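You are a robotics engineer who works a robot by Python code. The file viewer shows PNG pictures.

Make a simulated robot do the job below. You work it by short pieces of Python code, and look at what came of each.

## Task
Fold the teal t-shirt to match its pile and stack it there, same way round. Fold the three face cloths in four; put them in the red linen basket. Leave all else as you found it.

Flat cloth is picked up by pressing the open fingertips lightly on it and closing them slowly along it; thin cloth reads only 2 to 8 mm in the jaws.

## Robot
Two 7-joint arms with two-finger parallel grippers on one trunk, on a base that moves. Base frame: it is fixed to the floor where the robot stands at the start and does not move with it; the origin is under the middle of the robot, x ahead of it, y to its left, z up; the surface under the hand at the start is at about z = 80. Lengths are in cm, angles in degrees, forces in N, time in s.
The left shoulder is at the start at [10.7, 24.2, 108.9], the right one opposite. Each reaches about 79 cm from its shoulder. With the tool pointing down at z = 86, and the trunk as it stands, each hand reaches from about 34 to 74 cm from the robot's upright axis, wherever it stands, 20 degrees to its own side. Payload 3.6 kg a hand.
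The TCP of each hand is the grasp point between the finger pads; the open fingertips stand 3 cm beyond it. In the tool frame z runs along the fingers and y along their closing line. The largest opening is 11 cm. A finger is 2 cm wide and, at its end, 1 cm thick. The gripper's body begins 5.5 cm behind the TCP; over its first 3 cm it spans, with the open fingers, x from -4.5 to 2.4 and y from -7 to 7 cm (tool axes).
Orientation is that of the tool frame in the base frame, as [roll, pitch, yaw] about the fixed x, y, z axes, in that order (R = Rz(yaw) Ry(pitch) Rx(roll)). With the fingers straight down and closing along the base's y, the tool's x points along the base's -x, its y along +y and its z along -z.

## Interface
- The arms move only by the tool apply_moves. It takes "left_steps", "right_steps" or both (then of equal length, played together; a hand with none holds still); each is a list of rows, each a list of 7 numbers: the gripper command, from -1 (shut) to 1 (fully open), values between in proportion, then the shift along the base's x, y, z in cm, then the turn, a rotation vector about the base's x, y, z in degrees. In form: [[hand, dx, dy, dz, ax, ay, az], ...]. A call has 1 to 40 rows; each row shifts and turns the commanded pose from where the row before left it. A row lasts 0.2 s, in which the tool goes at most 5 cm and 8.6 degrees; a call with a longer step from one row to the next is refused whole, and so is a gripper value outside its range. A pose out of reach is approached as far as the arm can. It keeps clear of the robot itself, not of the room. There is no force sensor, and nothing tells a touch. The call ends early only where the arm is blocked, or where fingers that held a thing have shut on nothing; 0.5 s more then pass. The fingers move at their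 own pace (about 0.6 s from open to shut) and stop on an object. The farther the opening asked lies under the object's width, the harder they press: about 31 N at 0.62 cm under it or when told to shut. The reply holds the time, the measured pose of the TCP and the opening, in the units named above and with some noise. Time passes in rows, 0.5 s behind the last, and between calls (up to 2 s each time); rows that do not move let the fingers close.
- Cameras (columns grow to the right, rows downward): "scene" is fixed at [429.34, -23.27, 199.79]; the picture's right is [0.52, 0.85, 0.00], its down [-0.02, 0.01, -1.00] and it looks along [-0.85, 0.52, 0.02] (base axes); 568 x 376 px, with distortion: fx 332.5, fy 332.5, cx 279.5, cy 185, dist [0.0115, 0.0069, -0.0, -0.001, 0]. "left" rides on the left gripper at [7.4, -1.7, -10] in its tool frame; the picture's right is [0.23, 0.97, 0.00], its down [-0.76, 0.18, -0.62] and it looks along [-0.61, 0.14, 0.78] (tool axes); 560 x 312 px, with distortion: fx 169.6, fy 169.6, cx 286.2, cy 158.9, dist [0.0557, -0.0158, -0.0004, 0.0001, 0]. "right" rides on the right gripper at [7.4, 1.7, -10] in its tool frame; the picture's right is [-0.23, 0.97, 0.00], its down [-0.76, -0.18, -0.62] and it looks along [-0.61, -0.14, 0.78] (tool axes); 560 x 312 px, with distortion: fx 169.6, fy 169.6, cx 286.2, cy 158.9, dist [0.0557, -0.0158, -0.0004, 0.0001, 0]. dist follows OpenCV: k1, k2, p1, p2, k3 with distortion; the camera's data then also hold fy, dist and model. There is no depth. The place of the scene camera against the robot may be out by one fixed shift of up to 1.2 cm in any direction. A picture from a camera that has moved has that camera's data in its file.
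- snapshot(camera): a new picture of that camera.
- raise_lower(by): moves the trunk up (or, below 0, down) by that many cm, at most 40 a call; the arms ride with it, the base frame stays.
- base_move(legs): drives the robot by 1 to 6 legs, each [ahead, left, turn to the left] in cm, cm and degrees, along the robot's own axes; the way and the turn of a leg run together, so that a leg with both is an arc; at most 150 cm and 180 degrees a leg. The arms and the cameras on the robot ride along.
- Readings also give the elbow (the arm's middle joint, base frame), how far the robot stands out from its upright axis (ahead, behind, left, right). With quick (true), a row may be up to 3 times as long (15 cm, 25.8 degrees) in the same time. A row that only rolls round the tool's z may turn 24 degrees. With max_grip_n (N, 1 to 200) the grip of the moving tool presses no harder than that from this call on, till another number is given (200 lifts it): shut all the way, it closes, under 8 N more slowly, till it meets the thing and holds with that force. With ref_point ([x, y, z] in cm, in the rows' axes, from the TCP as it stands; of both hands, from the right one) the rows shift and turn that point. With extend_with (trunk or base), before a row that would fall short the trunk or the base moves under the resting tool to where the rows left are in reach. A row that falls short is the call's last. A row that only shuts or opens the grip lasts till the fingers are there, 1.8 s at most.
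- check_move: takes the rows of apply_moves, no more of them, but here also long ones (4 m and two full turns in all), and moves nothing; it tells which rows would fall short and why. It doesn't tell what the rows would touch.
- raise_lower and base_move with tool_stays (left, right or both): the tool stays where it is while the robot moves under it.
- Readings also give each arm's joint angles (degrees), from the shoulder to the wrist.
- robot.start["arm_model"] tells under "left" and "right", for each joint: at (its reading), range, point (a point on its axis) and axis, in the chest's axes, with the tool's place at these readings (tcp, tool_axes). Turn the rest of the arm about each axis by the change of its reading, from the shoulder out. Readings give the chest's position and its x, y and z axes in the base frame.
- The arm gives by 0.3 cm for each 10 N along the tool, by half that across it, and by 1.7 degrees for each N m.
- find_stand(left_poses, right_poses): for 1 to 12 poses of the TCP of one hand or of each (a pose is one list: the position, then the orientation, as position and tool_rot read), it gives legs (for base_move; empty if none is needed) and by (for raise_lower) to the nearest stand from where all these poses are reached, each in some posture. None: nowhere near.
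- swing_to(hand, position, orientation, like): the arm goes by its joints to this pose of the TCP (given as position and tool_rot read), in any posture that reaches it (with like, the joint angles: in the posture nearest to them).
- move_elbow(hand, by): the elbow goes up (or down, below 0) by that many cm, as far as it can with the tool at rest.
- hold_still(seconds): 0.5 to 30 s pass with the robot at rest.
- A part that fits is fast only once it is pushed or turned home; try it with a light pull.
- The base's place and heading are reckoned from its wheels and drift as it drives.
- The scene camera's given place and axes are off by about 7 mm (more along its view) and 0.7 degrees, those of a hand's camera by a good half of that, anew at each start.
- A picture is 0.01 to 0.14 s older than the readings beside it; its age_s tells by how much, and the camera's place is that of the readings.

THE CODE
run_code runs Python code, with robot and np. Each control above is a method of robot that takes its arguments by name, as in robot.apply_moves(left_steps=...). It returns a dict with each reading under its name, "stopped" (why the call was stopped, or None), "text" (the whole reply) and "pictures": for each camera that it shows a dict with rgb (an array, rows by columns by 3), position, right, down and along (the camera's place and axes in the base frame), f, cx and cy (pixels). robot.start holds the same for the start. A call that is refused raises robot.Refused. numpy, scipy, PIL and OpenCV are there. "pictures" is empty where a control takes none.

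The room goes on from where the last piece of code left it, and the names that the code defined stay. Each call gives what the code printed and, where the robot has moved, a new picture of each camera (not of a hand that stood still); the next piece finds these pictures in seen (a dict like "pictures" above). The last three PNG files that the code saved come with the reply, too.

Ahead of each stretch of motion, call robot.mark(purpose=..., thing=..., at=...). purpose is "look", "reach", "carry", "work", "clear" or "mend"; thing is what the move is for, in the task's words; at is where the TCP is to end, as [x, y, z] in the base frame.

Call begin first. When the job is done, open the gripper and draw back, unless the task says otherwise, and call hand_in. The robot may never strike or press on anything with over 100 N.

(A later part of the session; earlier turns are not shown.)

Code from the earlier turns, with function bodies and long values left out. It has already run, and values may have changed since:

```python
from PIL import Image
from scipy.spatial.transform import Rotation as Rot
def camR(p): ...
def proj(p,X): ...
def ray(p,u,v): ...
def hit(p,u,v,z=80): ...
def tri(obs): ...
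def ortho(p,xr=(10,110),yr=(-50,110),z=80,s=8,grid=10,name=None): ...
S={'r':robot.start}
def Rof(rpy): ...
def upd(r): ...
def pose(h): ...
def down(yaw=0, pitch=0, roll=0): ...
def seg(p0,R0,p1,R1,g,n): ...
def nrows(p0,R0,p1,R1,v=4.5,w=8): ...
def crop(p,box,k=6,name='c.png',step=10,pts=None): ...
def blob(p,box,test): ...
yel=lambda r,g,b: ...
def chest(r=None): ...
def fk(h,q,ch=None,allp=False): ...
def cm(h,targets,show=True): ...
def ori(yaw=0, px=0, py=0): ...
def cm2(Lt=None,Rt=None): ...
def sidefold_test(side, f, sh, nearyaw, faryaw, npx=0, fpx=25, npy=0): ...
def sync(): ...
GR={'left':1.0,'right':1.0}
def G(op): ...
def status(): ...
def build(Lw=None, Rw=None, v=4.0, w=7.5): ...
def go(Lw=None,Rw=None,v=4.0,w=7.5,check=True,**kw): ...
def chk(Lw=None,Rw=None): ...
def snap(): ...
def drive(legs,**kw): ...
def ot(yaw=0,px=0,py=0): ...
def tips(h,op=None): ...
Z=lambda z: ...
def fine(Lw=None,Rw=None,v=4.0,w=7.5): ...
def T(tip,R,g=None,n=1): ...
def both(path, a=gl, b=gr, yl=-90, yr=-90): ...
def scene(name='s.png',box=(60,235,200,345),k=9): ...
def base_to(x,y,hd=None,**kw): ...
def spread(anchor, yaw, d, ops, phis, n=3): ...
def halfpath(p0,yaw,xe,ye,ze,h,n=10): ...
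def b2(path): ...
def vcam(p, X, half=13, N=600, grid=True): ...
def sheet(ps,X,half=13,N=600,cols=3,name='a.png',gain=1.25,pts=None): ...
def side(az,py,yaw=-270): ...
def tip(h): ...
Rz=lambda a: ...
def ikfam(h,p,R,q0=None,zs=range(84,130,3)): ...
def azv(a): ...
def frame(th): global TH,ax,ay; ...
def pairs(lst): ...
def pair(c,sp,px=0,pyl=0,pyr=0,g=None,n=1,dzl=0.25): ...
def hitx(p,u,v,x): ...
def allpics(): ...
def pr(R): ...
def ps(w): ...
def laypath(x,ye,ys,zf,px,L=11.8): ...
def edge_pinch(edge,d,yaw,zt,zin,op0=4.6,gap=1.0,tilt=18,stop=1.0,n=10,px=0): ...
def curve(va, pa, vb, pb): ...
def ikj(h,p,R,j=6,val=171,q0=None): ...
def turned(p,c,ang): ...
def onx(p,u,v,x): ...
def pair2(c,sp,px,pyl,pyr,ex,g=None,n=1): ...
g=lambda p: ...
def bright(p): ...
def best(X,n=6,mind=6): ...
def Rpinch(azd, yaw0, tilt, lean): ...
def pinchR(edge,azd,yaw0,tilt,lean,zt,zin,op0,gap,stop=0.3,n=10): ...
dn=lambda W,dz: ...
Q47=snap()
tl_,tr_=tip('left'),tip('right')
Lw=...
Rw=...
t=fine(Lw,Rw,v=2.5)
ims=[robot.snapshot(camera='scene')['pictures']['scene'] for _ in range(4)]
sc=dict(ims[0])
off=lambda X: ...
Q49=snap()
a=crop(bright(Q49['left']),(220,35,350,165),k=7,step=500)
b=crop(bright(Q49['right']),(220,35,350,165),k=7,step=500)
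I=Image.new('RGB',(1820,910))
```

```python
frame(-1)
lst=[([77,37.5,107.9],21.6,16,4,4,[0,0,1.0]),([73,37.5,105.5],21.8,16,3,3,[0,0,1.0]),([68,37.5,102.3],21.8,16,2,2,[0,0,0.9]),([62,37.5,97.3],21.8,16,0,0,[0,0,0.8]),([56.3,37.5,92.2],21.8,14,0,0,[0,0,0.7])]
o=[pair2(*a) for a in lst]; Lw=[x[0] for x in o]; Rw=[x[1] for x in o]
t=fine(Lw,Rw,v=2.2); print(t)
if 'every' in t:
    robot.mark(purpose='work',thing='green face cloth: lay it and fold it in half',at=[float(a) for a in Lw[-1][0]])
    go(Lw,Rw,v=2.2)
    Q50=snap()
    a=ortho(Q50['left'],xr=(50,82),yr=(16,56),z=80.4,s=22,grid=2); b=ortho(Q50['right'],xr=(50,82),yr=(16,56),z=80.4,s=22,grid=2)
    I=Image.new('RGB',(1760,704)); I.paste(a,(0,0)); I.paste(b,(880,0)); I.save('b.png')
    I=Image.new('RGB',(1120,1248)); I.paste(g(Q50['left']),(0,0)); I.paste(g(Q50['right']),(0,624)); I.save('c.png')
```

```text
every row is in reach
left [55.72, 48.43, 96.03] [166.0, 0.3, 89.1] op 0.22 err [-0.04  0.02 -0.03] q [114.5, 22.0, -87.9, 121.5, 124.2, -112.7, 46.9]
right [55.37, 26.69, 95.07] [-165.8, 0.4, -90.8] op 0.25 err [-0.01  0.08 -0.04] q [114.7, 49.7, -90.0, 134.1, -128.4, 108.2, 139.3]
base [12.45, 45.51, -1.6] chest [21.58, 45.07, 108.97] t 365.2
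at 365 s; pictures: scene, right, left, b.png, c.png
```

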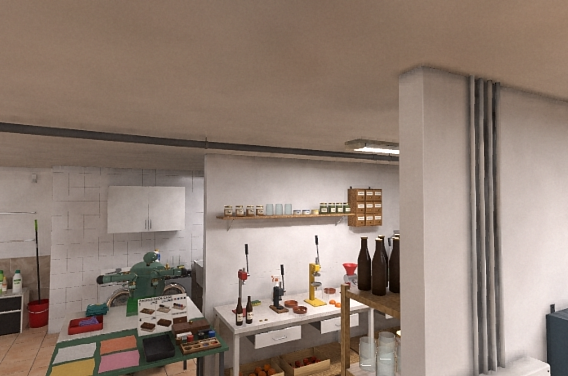

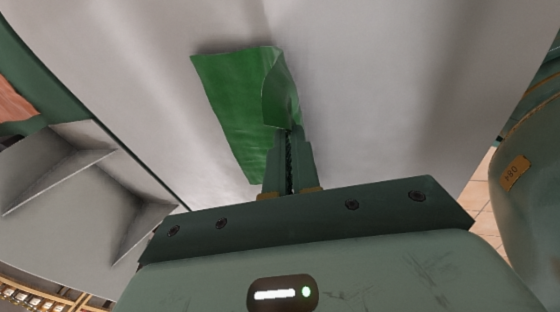

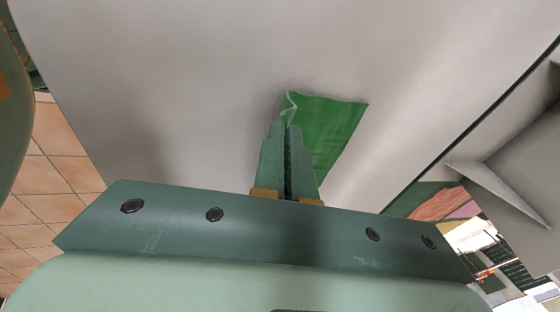

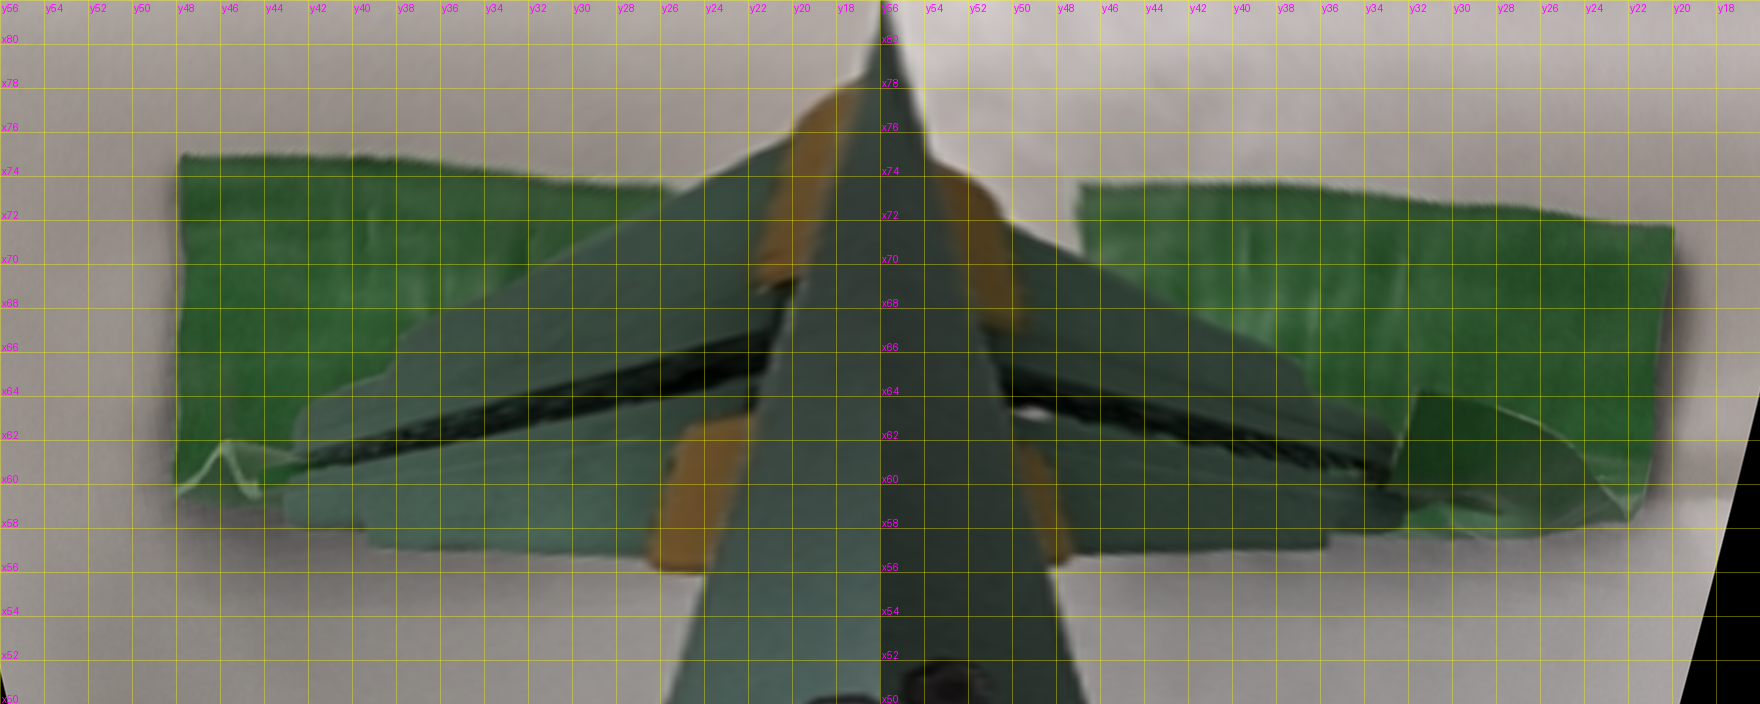

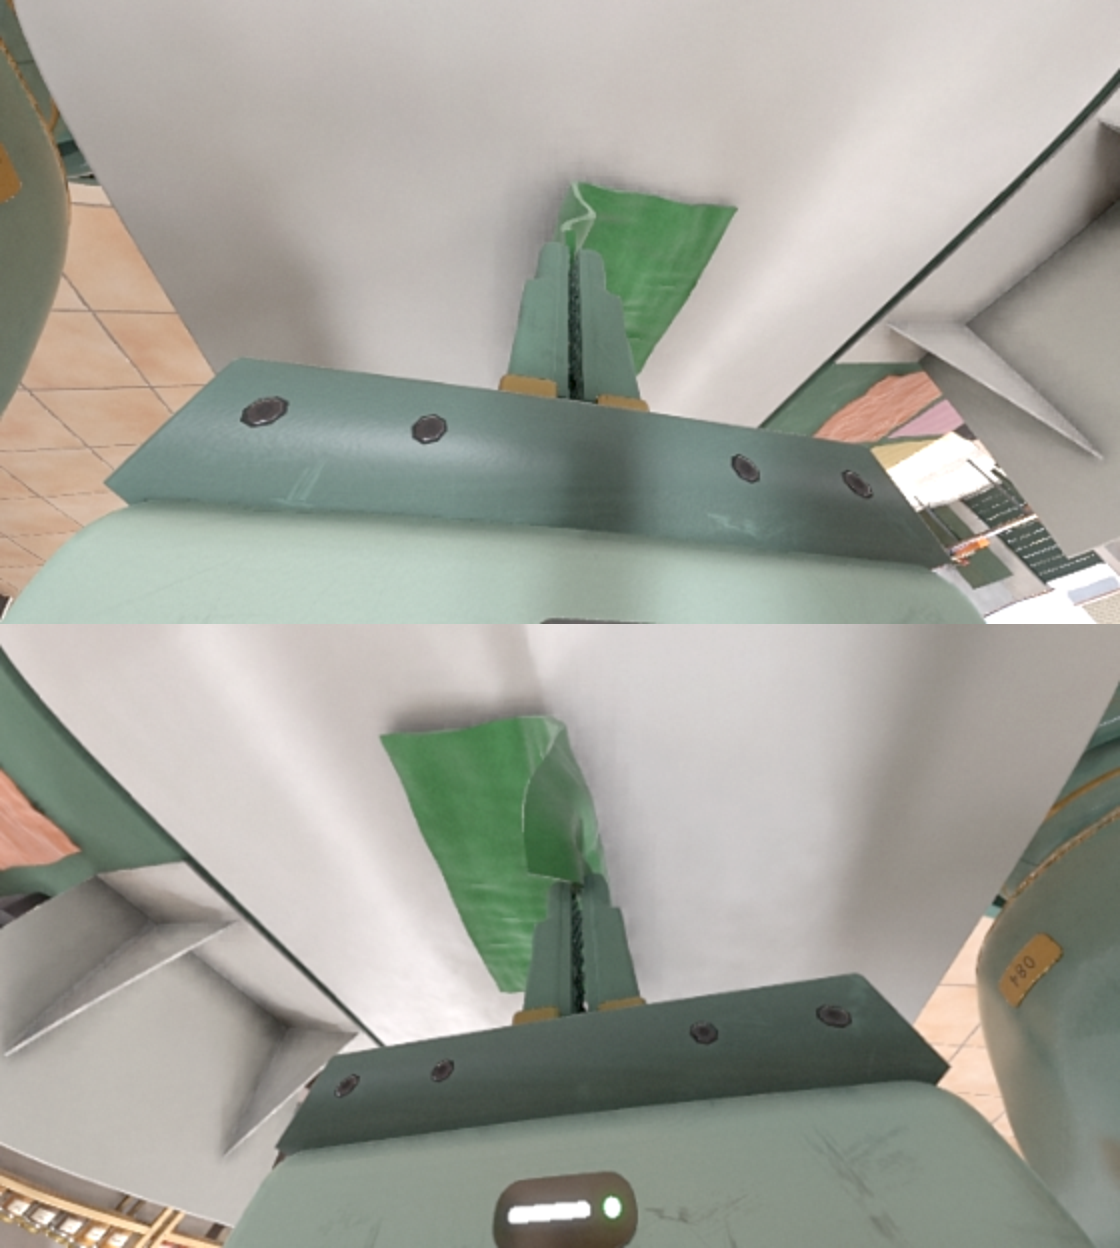

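```python
def hands(L,R,px,th,pyl=0,pyr=0,g=None,n=1):
    Z_=Rot.from_euler('z',th,degrees=True)
    return T(L,Z_*ori(-90,px,pyl),g,n),T(R,Z_*ori(-270,px,pyr),g,n)
o=[hands([60.5,47.6,93.6],[59.2,25.9,92.8],5,-3),hands([67,46,89.4],[65,24.3,89],-8,-5),hands([72,44.3,84.6],[69.6,22.5,84.6],-15,-6)]
Lw=[x[0] for x in o]; Rw=[x[1] for x in o]
e=hands([73.4,46.0,81.5],[71.0,24.2,81.3],-17,-6)
t=fine(Lw+[e[0]],Rw+[e[1]],v=2.0); print(t)
if 'every' in t:
    go(Lw,Rw,v=2.0)
    Q51=snap()
    a=ortho(bright(Q51['left']),xr=(54,82),yr=(16,56),z=80.5,s=22,grid=2); b=ortho(bright(Q51['right']),xr=(54,82),yr=(16,56),z=80.5,s=22,grid=2)
    I=Image.new('RGB',(1760,616)); I.paste(a,(0,0)); I.paste(b,(880,0)); I.save('b.png')
    I=Image.new('RGB',(1120,1248)); I.paste(g(Q51['left']),(0,0)); I.paste(g(Q51['right']),(0,624)); I.save('c.png')
```

```text
left hand would fall short: row 15 (row 15: the arm is stretched; short by 1.2 cm and 1.0 degrees; the last pose is in reach with the trunk moved by -15.0 cm; with extend_with the robot looks for a place from which the rows are in reach)
at 365 s; pictures: scene
```

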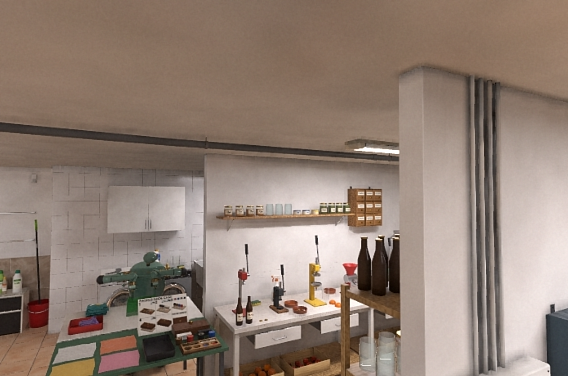

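```python
def hands(L,R,pxl,pxr,th,pyl=0,pyr=0,g=None,n=1):
    Z_=Rot.from_euler('z',th,degrees=True)
    return T(L,Z_*ori(-90,pxl,pyl),g,n),T(R,Z_*ori(-270,pxr,pyr),g,n)
o=[hands([60.5,47.6,93.6],[59.2,25.9,92.8],6,5,-3),hands([67,46,89.4],[65,24.3,89],-4,-10,-5,-2),hands([72,44.3,84.6],[69.6,22.5,84.6],-8,-20,-6,-4)]
Lw=[x[0] for x in o]; Rw=[x[1] for x in o]
e=hands([73.4,46.0,81.5],[71.0,24.2,81.3],-8,-24,-6,-4)
t=fine(Lw+[e[0]],Rw+[e[1]],v=2.0); print(t)
if 'every' in t:
    go(Lw,Rw,v=2.0)
    Q51=snap()
    a=ortho(bright(Q51['left']),xr=(54,82),yr=(16,56),z=80.5,s=22,grid=2); b=ortho(bright(Q51['right']),xr=(54,82),yr=(16,56),z=80.5,s=22,grid=2)
    I=Image.new('RGB',(1760,616)); I.paste(a,(0,0)); I.paste(b,(880,0)); I.save('b.png')
    I=Image.new('RGB',(1120,1248)); I.paste(g(Q51['left']),(0,0)); I.paste(g(Q51['right']),(0,624)); I.save('c.png')
```

```text
every row is in reach
STOPPED stopped in row 7 (left hand): the held thing left the tool; the commanded pose is now the measured one
time_s: 367.0
left_position: [65.16, 46.6, 93.57]
left_tool_rot: [-179.0, 1.1, 85.4]
left_opening: 0.0
left_joint angles: [106.2, 15.3, -84.9, 88.5, 131.8, -116.5, 19.3]
left_elbow: [55.11, 73.93, 109.7]
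right_position: [63.67, 24.82, 93.03]
right_tool_rot: [174.6, -0.2, -94.2]
right_opening: 0.25
right_joint angles: [112.6, 41.2, -94.7, 100.8, -116.1, 112.7, 115.3]
right_elbow: [47.59, 1.89, 111.91]
left joints allow a turn about the tool's z of: [220.0, -190.0]
right joints allow a turn about the tool's z of: [80.0, -290.0]
trunk travel left (down, up): [-20.3, 56.0]
robot x, y, heading: [12.45, 45.51, -1.6]
stands out: [59.0, 31.0, 36.0, 49.0]
chest position: [21.67, 45.1, 108.94]
chest axes: [[0.9682, -0.0248, -0.2491], [0.0256, 0.9997, 0.0001], [0.2491, -0.0065, 0.9685]]
stopped in row 7 (left hand): the held thing left the tool; the commanded pose is now the measured one
Traceback (most recent call last):
  File "code161", line 9, in <module>
    go(Lw,Rw,v=2.0)
    ~~^^^^^^^^^^^^^
  File "code11", line 40, in go
    print(r['text']); sync(); raise RuntimeError('stopped')
                              ^^^^^^^^^^^^^^^^^^^^^^^^^^^^^
RuntimeError: stopped
at 367 s; pictures: scene, right, left
```

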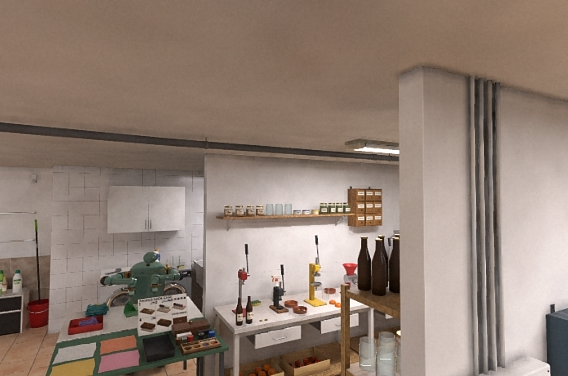

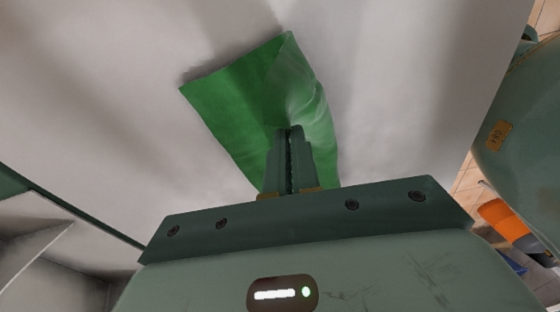

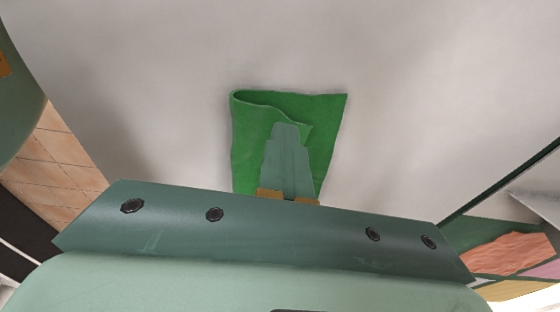

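```python
GR['left']=-1; GR['right']=-1
Q51=snap()
a=ortho(bright(Q51['left']),xr=(54,82),yr=(26,56),z=80.8,s=28,grid=2); b=ortho(bright(Q51['right']),xr=(54,82),yr=(16,46),z=80.5,s=28,grid=2)
I=Image.new('RGB',(1680,784)); I.paste(a,(0,0)); I.paste(b,(840,0)); I.save('b.png')
a=crop(bright(Q51['left']),(215,75,365,205),k=6,step=500); b=crop(bright(Q51['right']),(170,20,350,205),k=5,step=500)
I=Image.new('RGB',(1800,925)); I.paste(a,(0,0)); I.paste(b,(900,0)); I.save('c.png')
scene('s.png',(110,265,190,320),12)
```

```text
at 367 s; pictures: b.png, c.png, s.png
```

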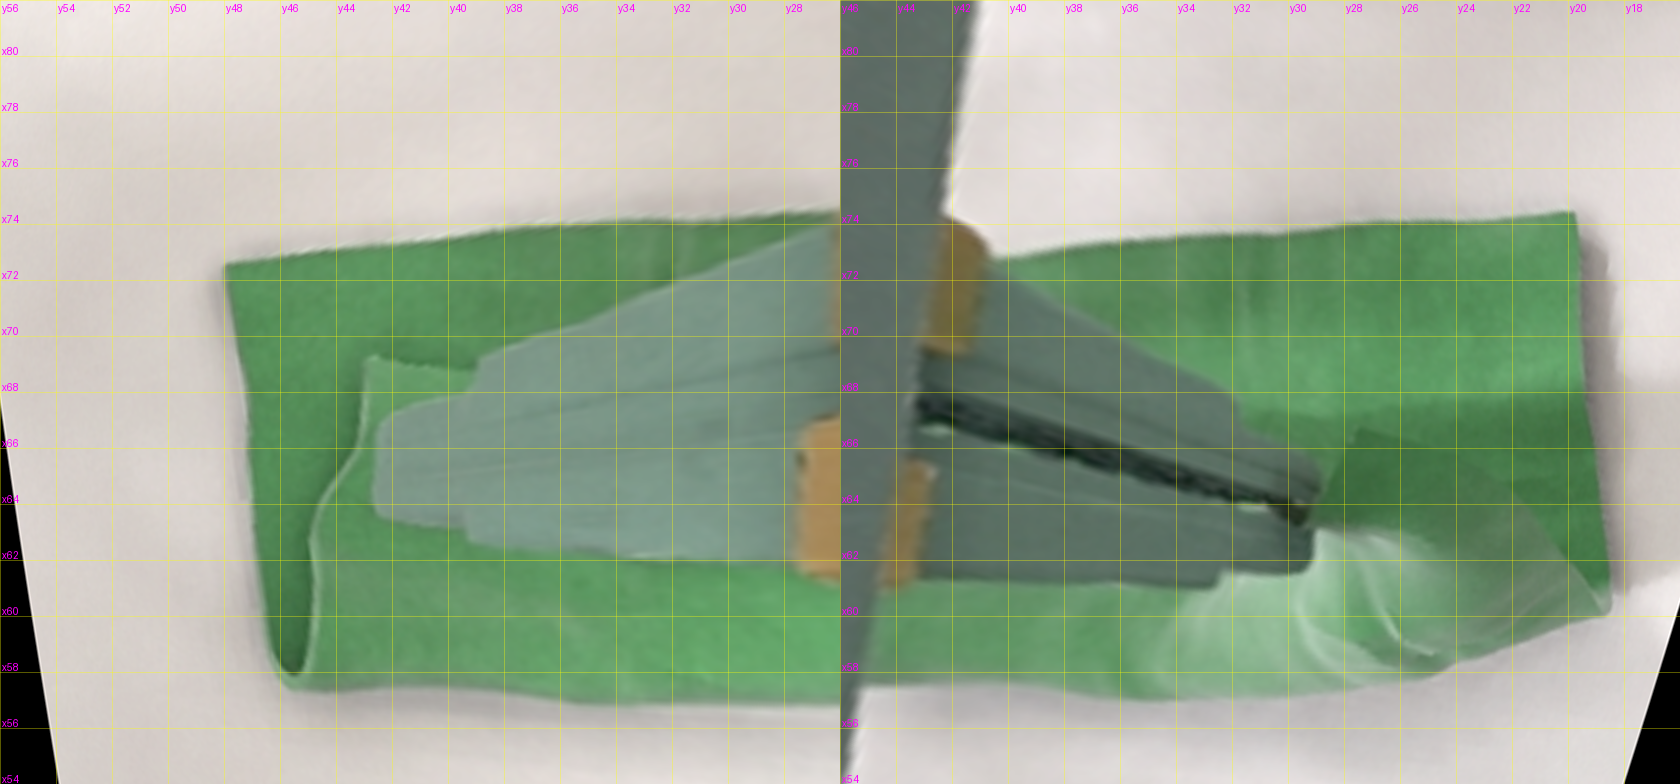

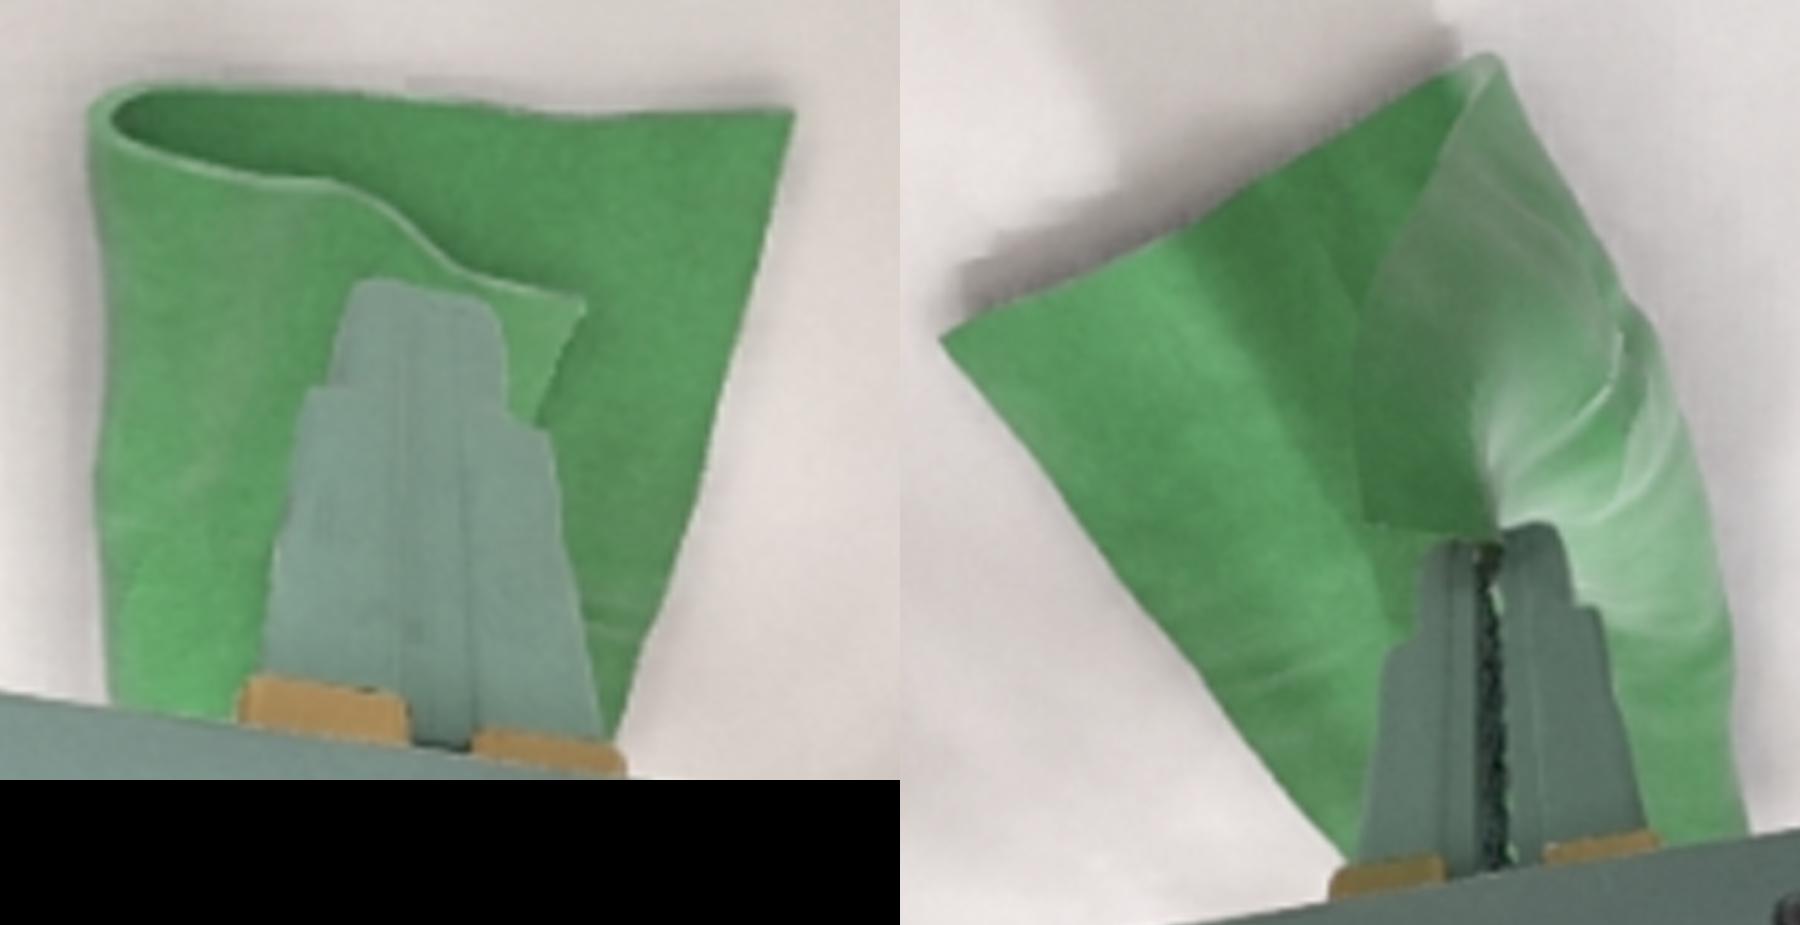

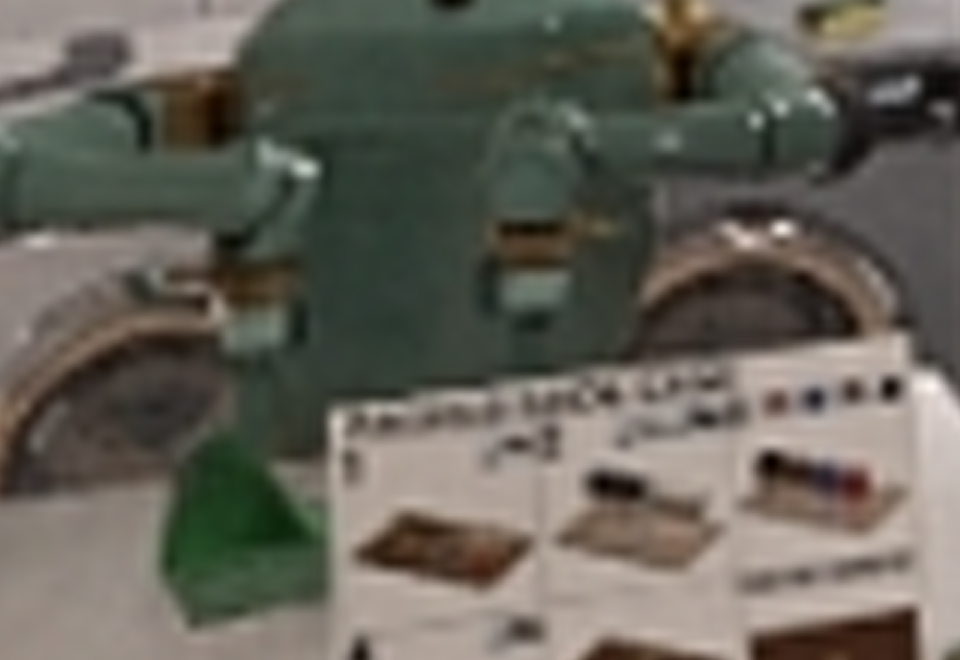

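```python
robot.mark(purpose='mend',thing='dropped corner of the green face cloth',at=[66.5,41,83.6])
Rp=Rpinch(177,-270,2,0)
print(Rp.apply([1,0,0]),Rp.apply([0,0,1]))
Lw=[T([68,42.5,85],Rp,G(3.9),4)]
print(fine(Lw,None))
go(Lw,None)
Q52=snap()
V=sheet([bright(Q52['left']),bright(Q51['left'])],[67.5,43,81.3],half=6,gain=1,N=800,cols=2)
ortho(bright(Q52['left']),xr=(56,78),yr=(32,52),z=80.8,s=36,grid=2,name='b.png')
```

```text
[0.05 1.   0.  ] [-0.03  0.   -1.  ]
every row is in reach
left [68.08, 42.47, 87.98] [-177.8, 0.1, 87.2] op 3.89 err [-0.02 -0.02 -0.02] q [99.8, 4.9, -85.8, 71.9, 123.9, -113.8, 13.1]
right [63.62, 24.79, 93.07] [174.8, -0.2, -94.2] op 0.25 err [-0.05 -0.03  0.04] q [112.6, 41.2, -94.6, 101.0, -116.2, 112.7, 115.4]
base [12.45, 45.51, -1.6] chest [21.63, 45.07, 108.95] t 368.4
at 368 s; pictures: scene, left, a.png, b.png
```

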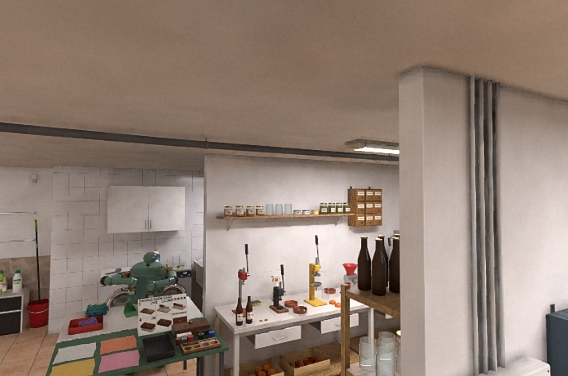

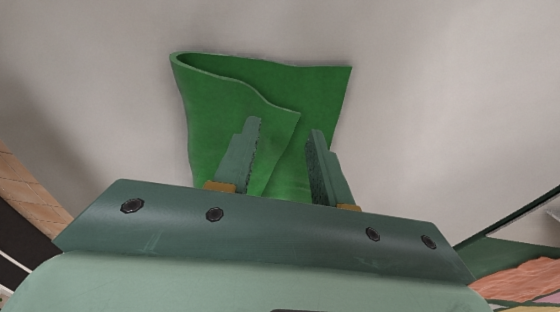

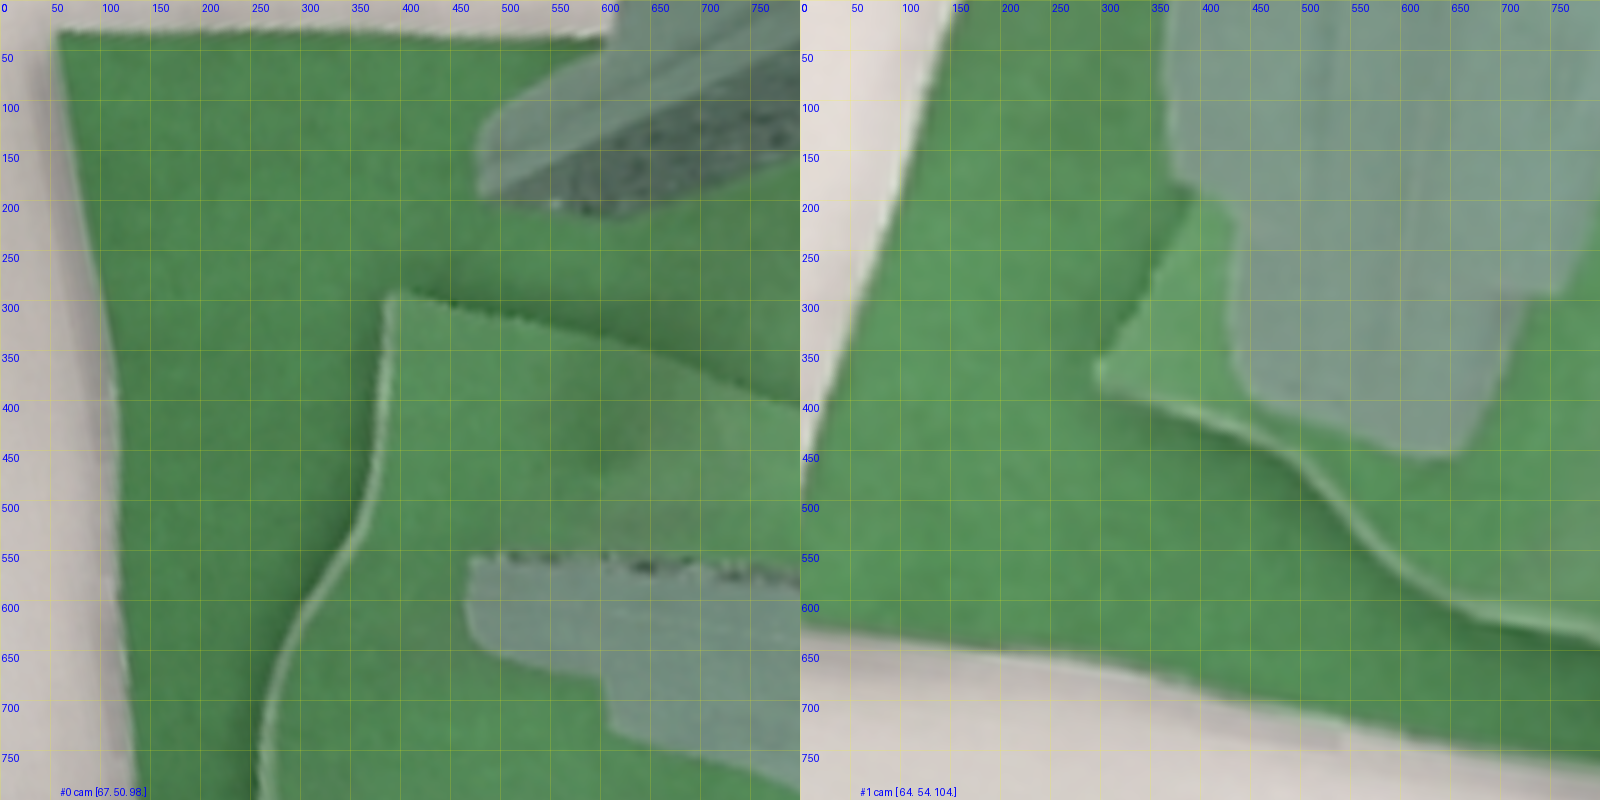

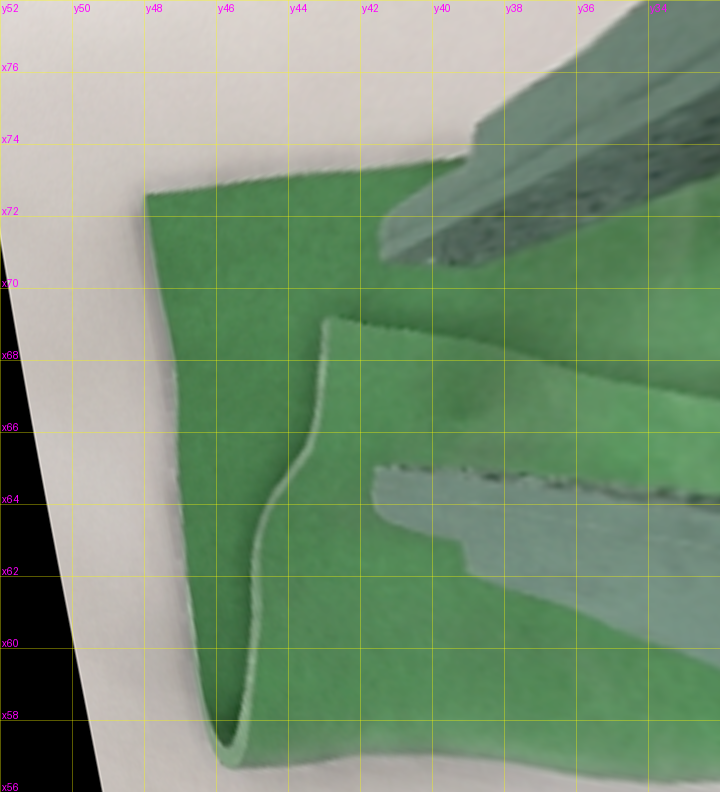

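```python
WL,RLg,iL=pinchR([69.15,41.0],172,-270,1.5,0,80.3,80.55,3.7,0.9)
print(iL,[np.round(w[0]+w[1].apply([0,0,3]),2) for w in (WL[0],WL[-1])])
go([(WL[0][0],RLg,WL[0][2],4)],None)
Q53=snap()
crop(bright(Q53['left']),(215,75,365,205),k=7,step=500,name='c.png')
```

```text
[66.38 41.39  0.  ] [array([68.21, 41.13, 80.5 ]), array([66.53, 41.37, 80.55])]
left [68.26, 41.14, 83.63] [-178.3, 0.0, 82.0] op 3.6 err [-0.03  0.02  0.13] q [94.3, 1.7, -85.6, 67.5, 116.4, -110.5, 4.8]
right [63.59, 24.82, 93.09] [174.8, -0.2, -94.2] op 0.25 err [-0.08  0.    0.06] q [112.6, 41.2, -94.6, 101.0, -116.2, 112.6, 115.4]
base [12.45, 45.51, -1.6] chest [21.6, 45.09, 108.97] t 369.6
at 370 s; pictures: scene, left, c.png
```

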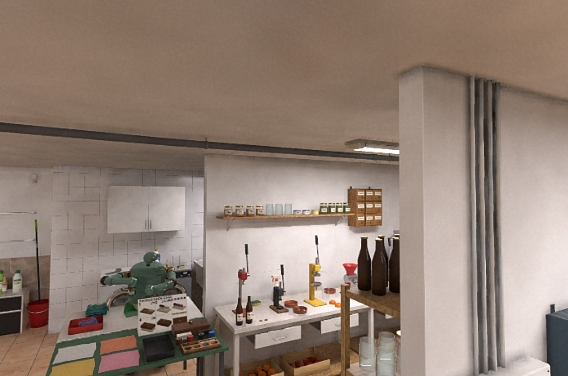

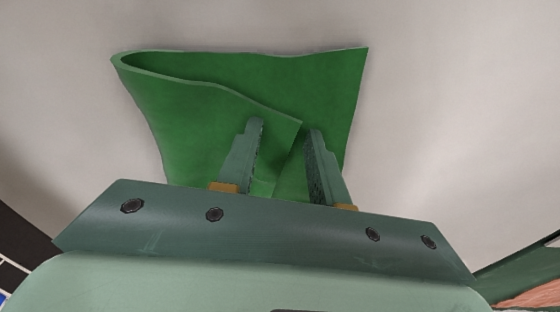

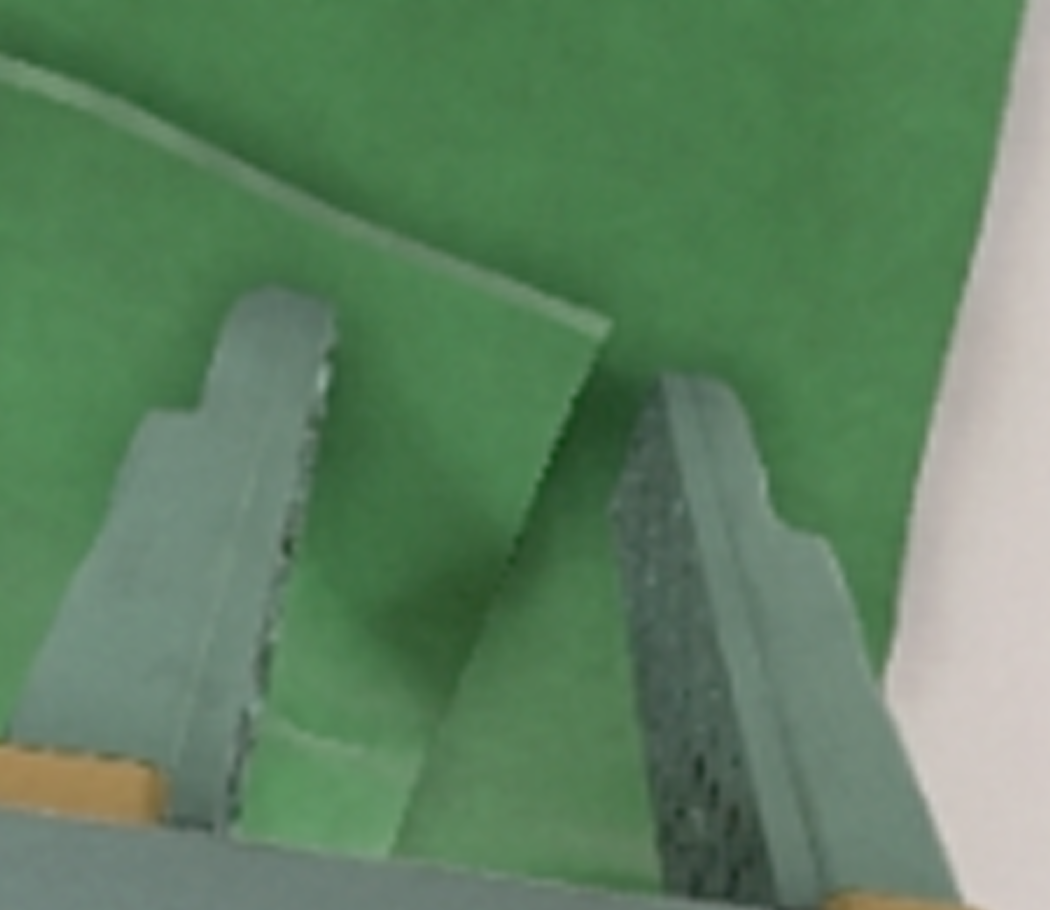

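```python
try:
    go(dn(WL[1:],0.04)+[(WL[-1][0]-Z(0.04),RLg,-1,1)],None)
    Q54=snap()
    if S['r']['left_opening']>0.15:
        go([T(tip('left')+np.array([-0.8,0.3,3]),RLg,-1,3)],None)
except RuntimeError as e:
    GR['left']=G(S['r']['left_opening']); Q54=snap()
Q55=snap()
a=crop(bright(Q54['left']),(215,55,365,205),k=6,step=500); b=crop(bright(Q55['left']),(215,55,365,205),k=6,step=500)
I=Image.new('RGB',(1800,900)); I.paste(a,(0,0)); I.paste(b,(900,0)); I.save('c.png')
```

```text
left [66.66, 41.37, 83.66] [-178.5, 0.0, 82.2] op 0.25 err [0.06 0.01 0.15] q [94.4, 3.8, -86.5, 73.5, 116.7, -110.3, 8.8]
right [63.62, 24.79, 93.05] [174.8, -0.2, -94.2] op 0.25 err [-0.05 -0.03  0.02] q [112.6, 41.2, -94.6, 100.9, -116.2, 112.6, 115.4]
base [12.45, 45.51, -1.6] chest [21.59, 45.07, 108.96] t 372.5
left [65.83, 41.68, 86.52] [-178.4, 0.0, 82.2] op 0.25 err [0.03 0.02 0.01] q [97.9, 5.3, -86.5, 77.5, 121.3, -112.5, 12.5]
right [63.64, 24.79, 93.04] [174.8, -0.2, -94.2] op 0.25 err [-0.03 -0.03  0.01] q [112.6, 41.2, -94.6, 100.9, -116.2, 112.6, 115.4]
base [12.45, 45.51, -1.6] chest [21.61, 45.08, 108.96] t 373.5
at 374 s; pictures: scene, left, c.png
```

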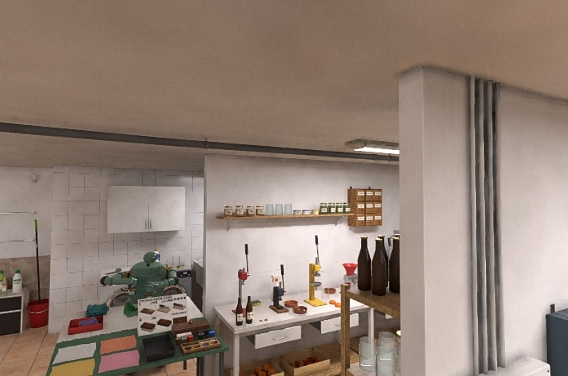

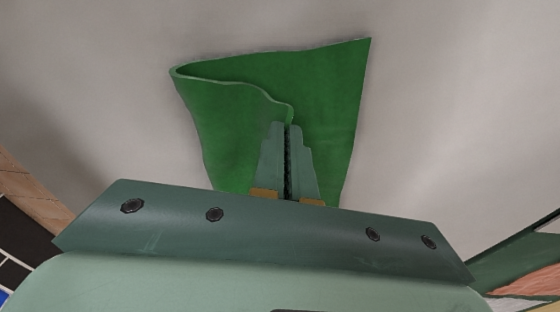

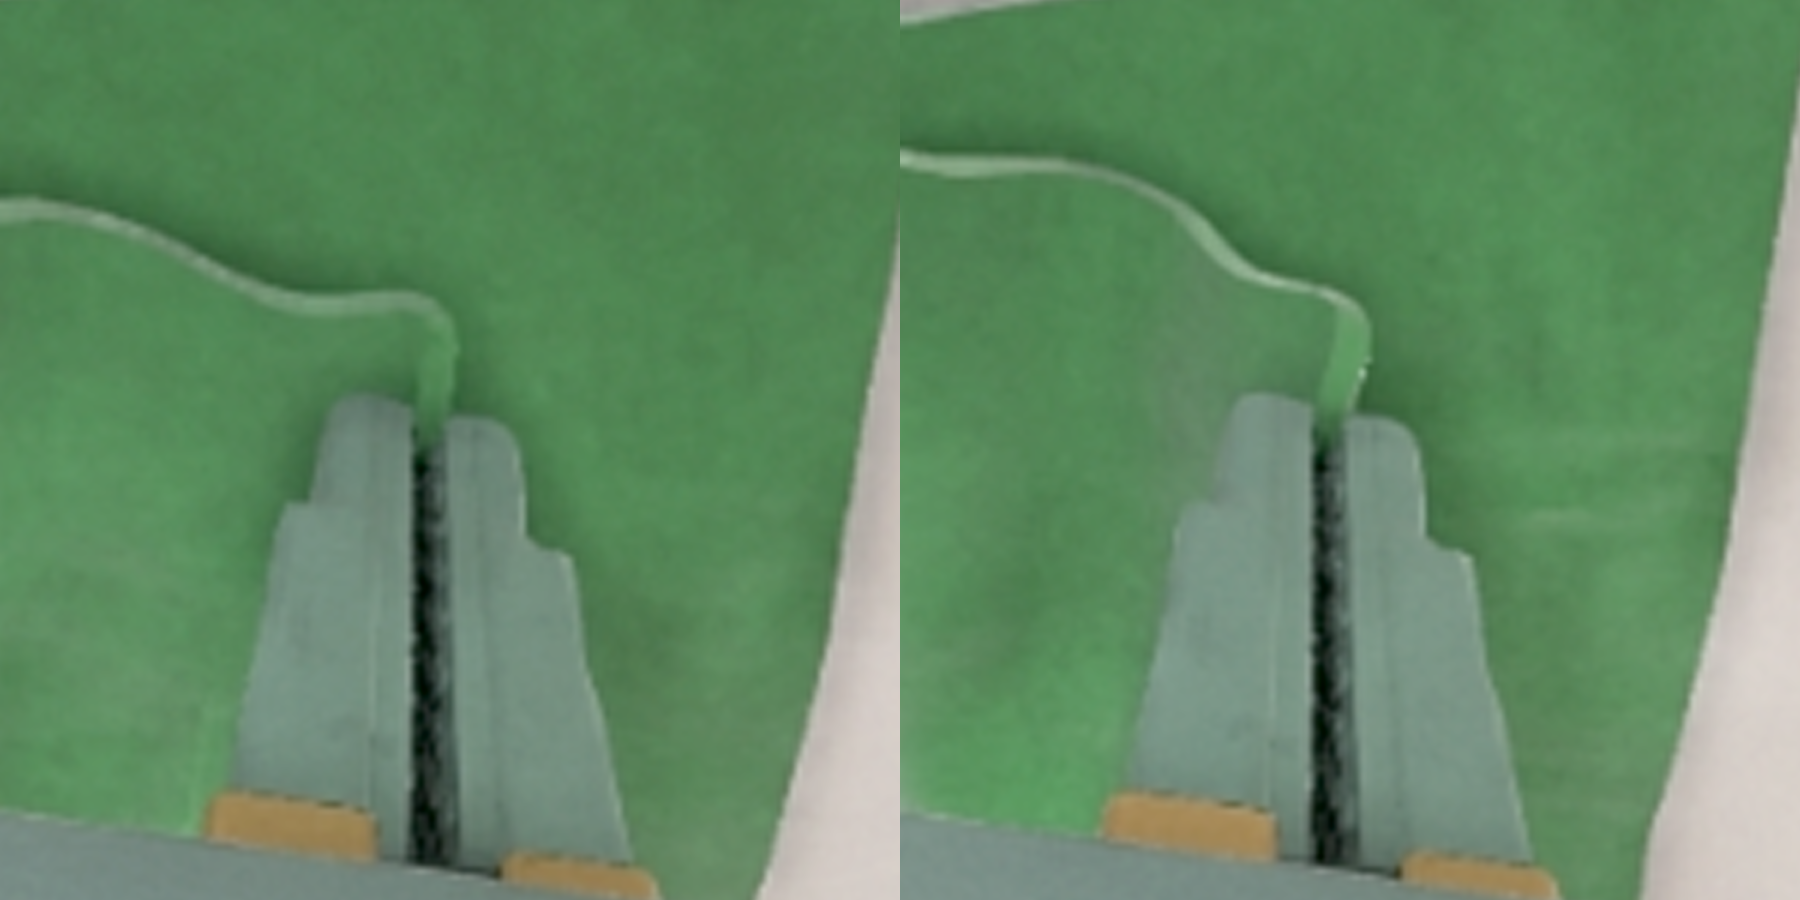

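```python
status(); print(tip('left'),tip('right'),GR)
Q56=snap()
a=ortho(bright(Q56['left']),xr=(54,80),yr=(28,54),z=80.4,s=30,grid=2); b=ortho(bright(Q56['right']),xr=(54,80),yr=(14,40),z=80.3,s=30,grid=2)
I=Image.new('RGB',(1560,780)); I.paste(a,(0,0)); I.paste(b,(780,0)); I.save('b.png')
I=Image.new('RGB',(1120,1248)); I.paste(g(Q56['left']),(0,0)); I.paste(g(Q56['right']),(0,624)); I.save('c.png')
```

```text
left [65.83, 41.68, 86.52] [-178.4, 0.0, 82.2] op 0.25 err [0.03 0.02 0.01] q [97.9, 5.3, -86.5, 77.5, 121.3, -112.5, 12.5]
right [63.64, 24.79, 93.04] [174.8, -0.2, -94.2] op 0.25 err [-0.03 -0.03  0.01] q [112.6, 41.2, -94.6, 100.9, -116.2, 112.6, 115.4]
base [12.45, 45.51, -1.6] chest [21.61, 45.08, 108.96] t 373.5
[65.73 41.67 83.51] [63.39 24.83 90.04] {'left': -1, 'right': -1}
at 374 s; pictures: b.png, c.png
```

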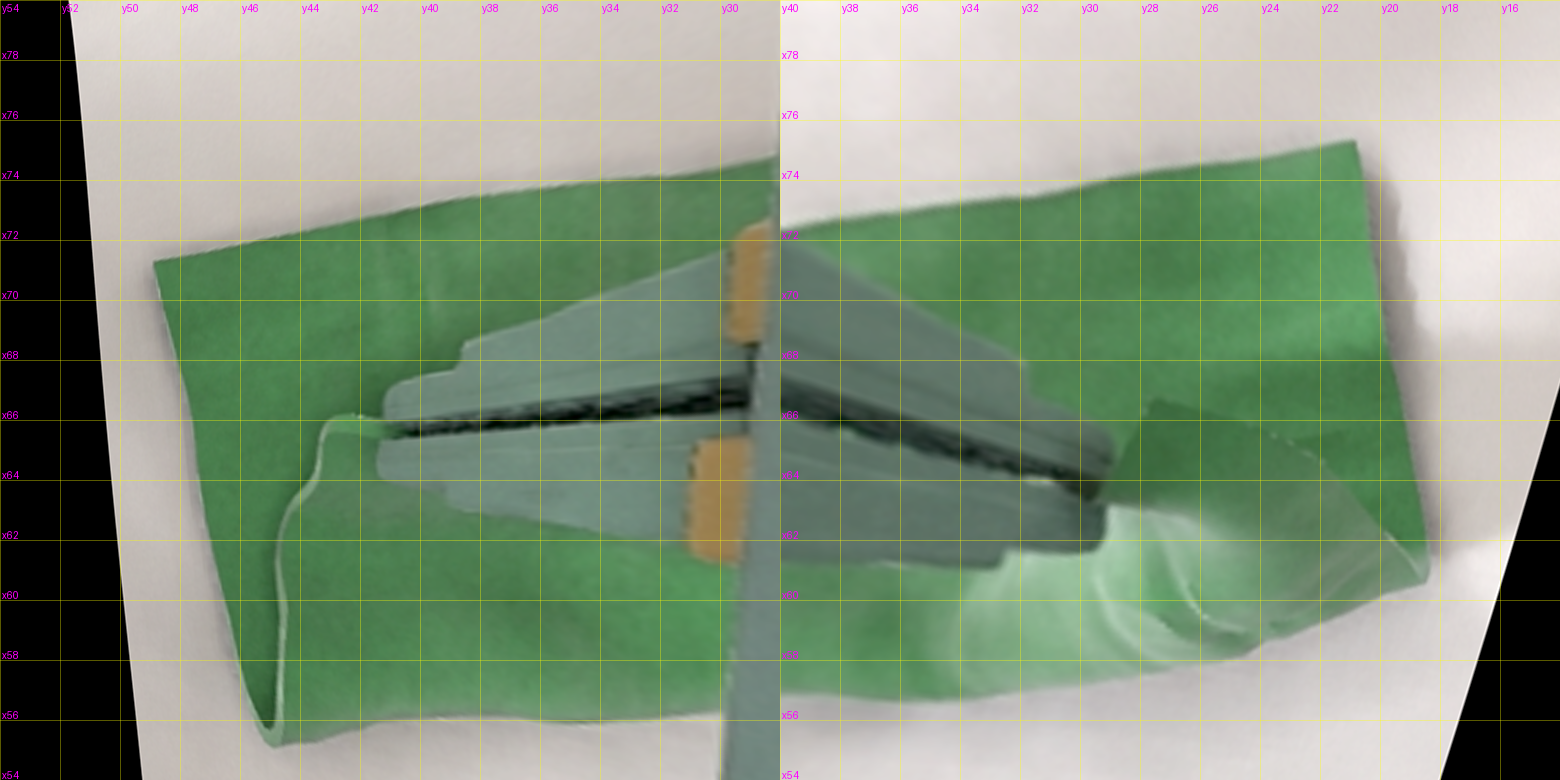

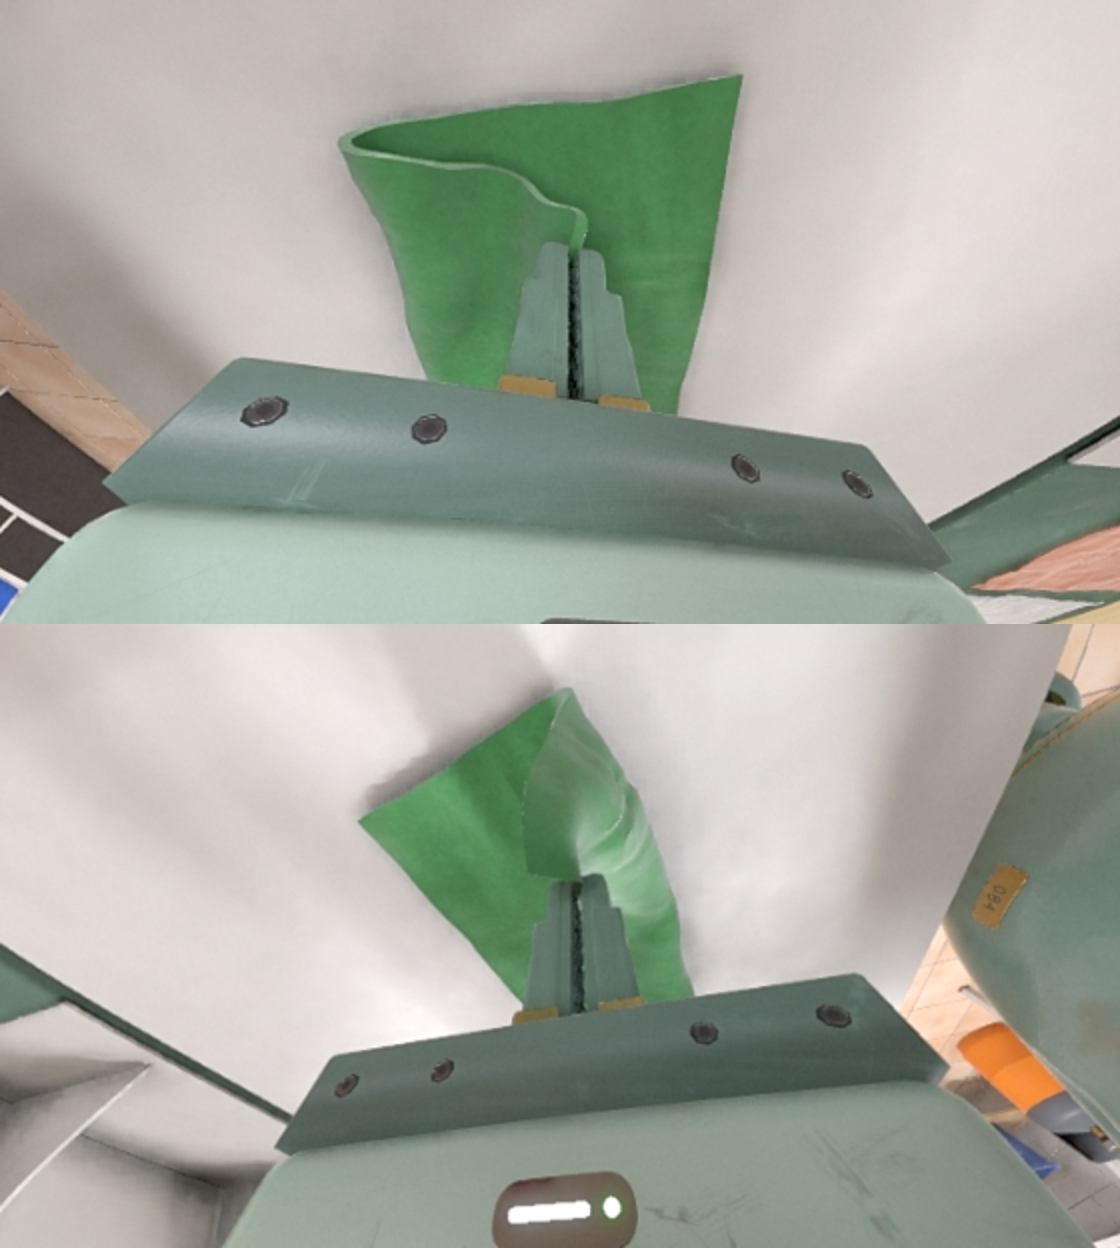

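```python
robot.mark(purpose='work',thing='green face cloth: fold it in half',at=[70.3,46.5,84.5])
o=[hands([63.2,42.6,87.5],[63.2,24.2,90.6],0,-4,-2),hands([60.3,44.3,91.0],[62.8,23.3,91.2],0,-3,8)]
Lw=[x[0] for x in o]; Rw=[x[1] for x in o]
t=fine(Lw,Rw,v=1.5,w=4); print(t)
if 'every' in t:
    try: go(Lw,Rw,v=1.5,w=4)
    except RuntimeError as e: print(e)
    Q57=snap()
    a=ortho(bright(Q57['left']),xr=(54,80),yr=(28,54),z=80.4,s=30,grid=2); b=ortho(bright(Q57['right']),xr=(54,80),yr=(14,40),z=80.3,s=30,grid=2)
    I=Image.new('RGB',(1560,780)); I.paste(a,(0,0)); I.paste(b,(780,0)); I.save('b.png')
    I=Image.new('RGB',(1120,1248)); I.paste(g(Q57['left']),(0,0)); I.paste(g(Q57['right']),(0,624)); I.save('c.png')
```

```text
every row is in reach
left [60.27, 44.24, 94.11] [-180.0, 0.2, 98.0] op 0.25 err [-0.03 -0.06  0.11] q [111.2, 13.4, -89.6, 97.2, 132.7, -110.8, 39.4]
right [62.85, 23.39, 94.3] [177.0, 0.5, -81.8] op 0.25 err [-0.11  0.07  0.1 ] q [115.3, 44.7, -95.5, 104.8, -115.9, 111.9, 103.6]
base [12.45, 45.51, -1.6] chest [21.59, 45.05, 108.96] t 375.5
at 376 s; pictures: scene, right, left, b.png, c.png
```

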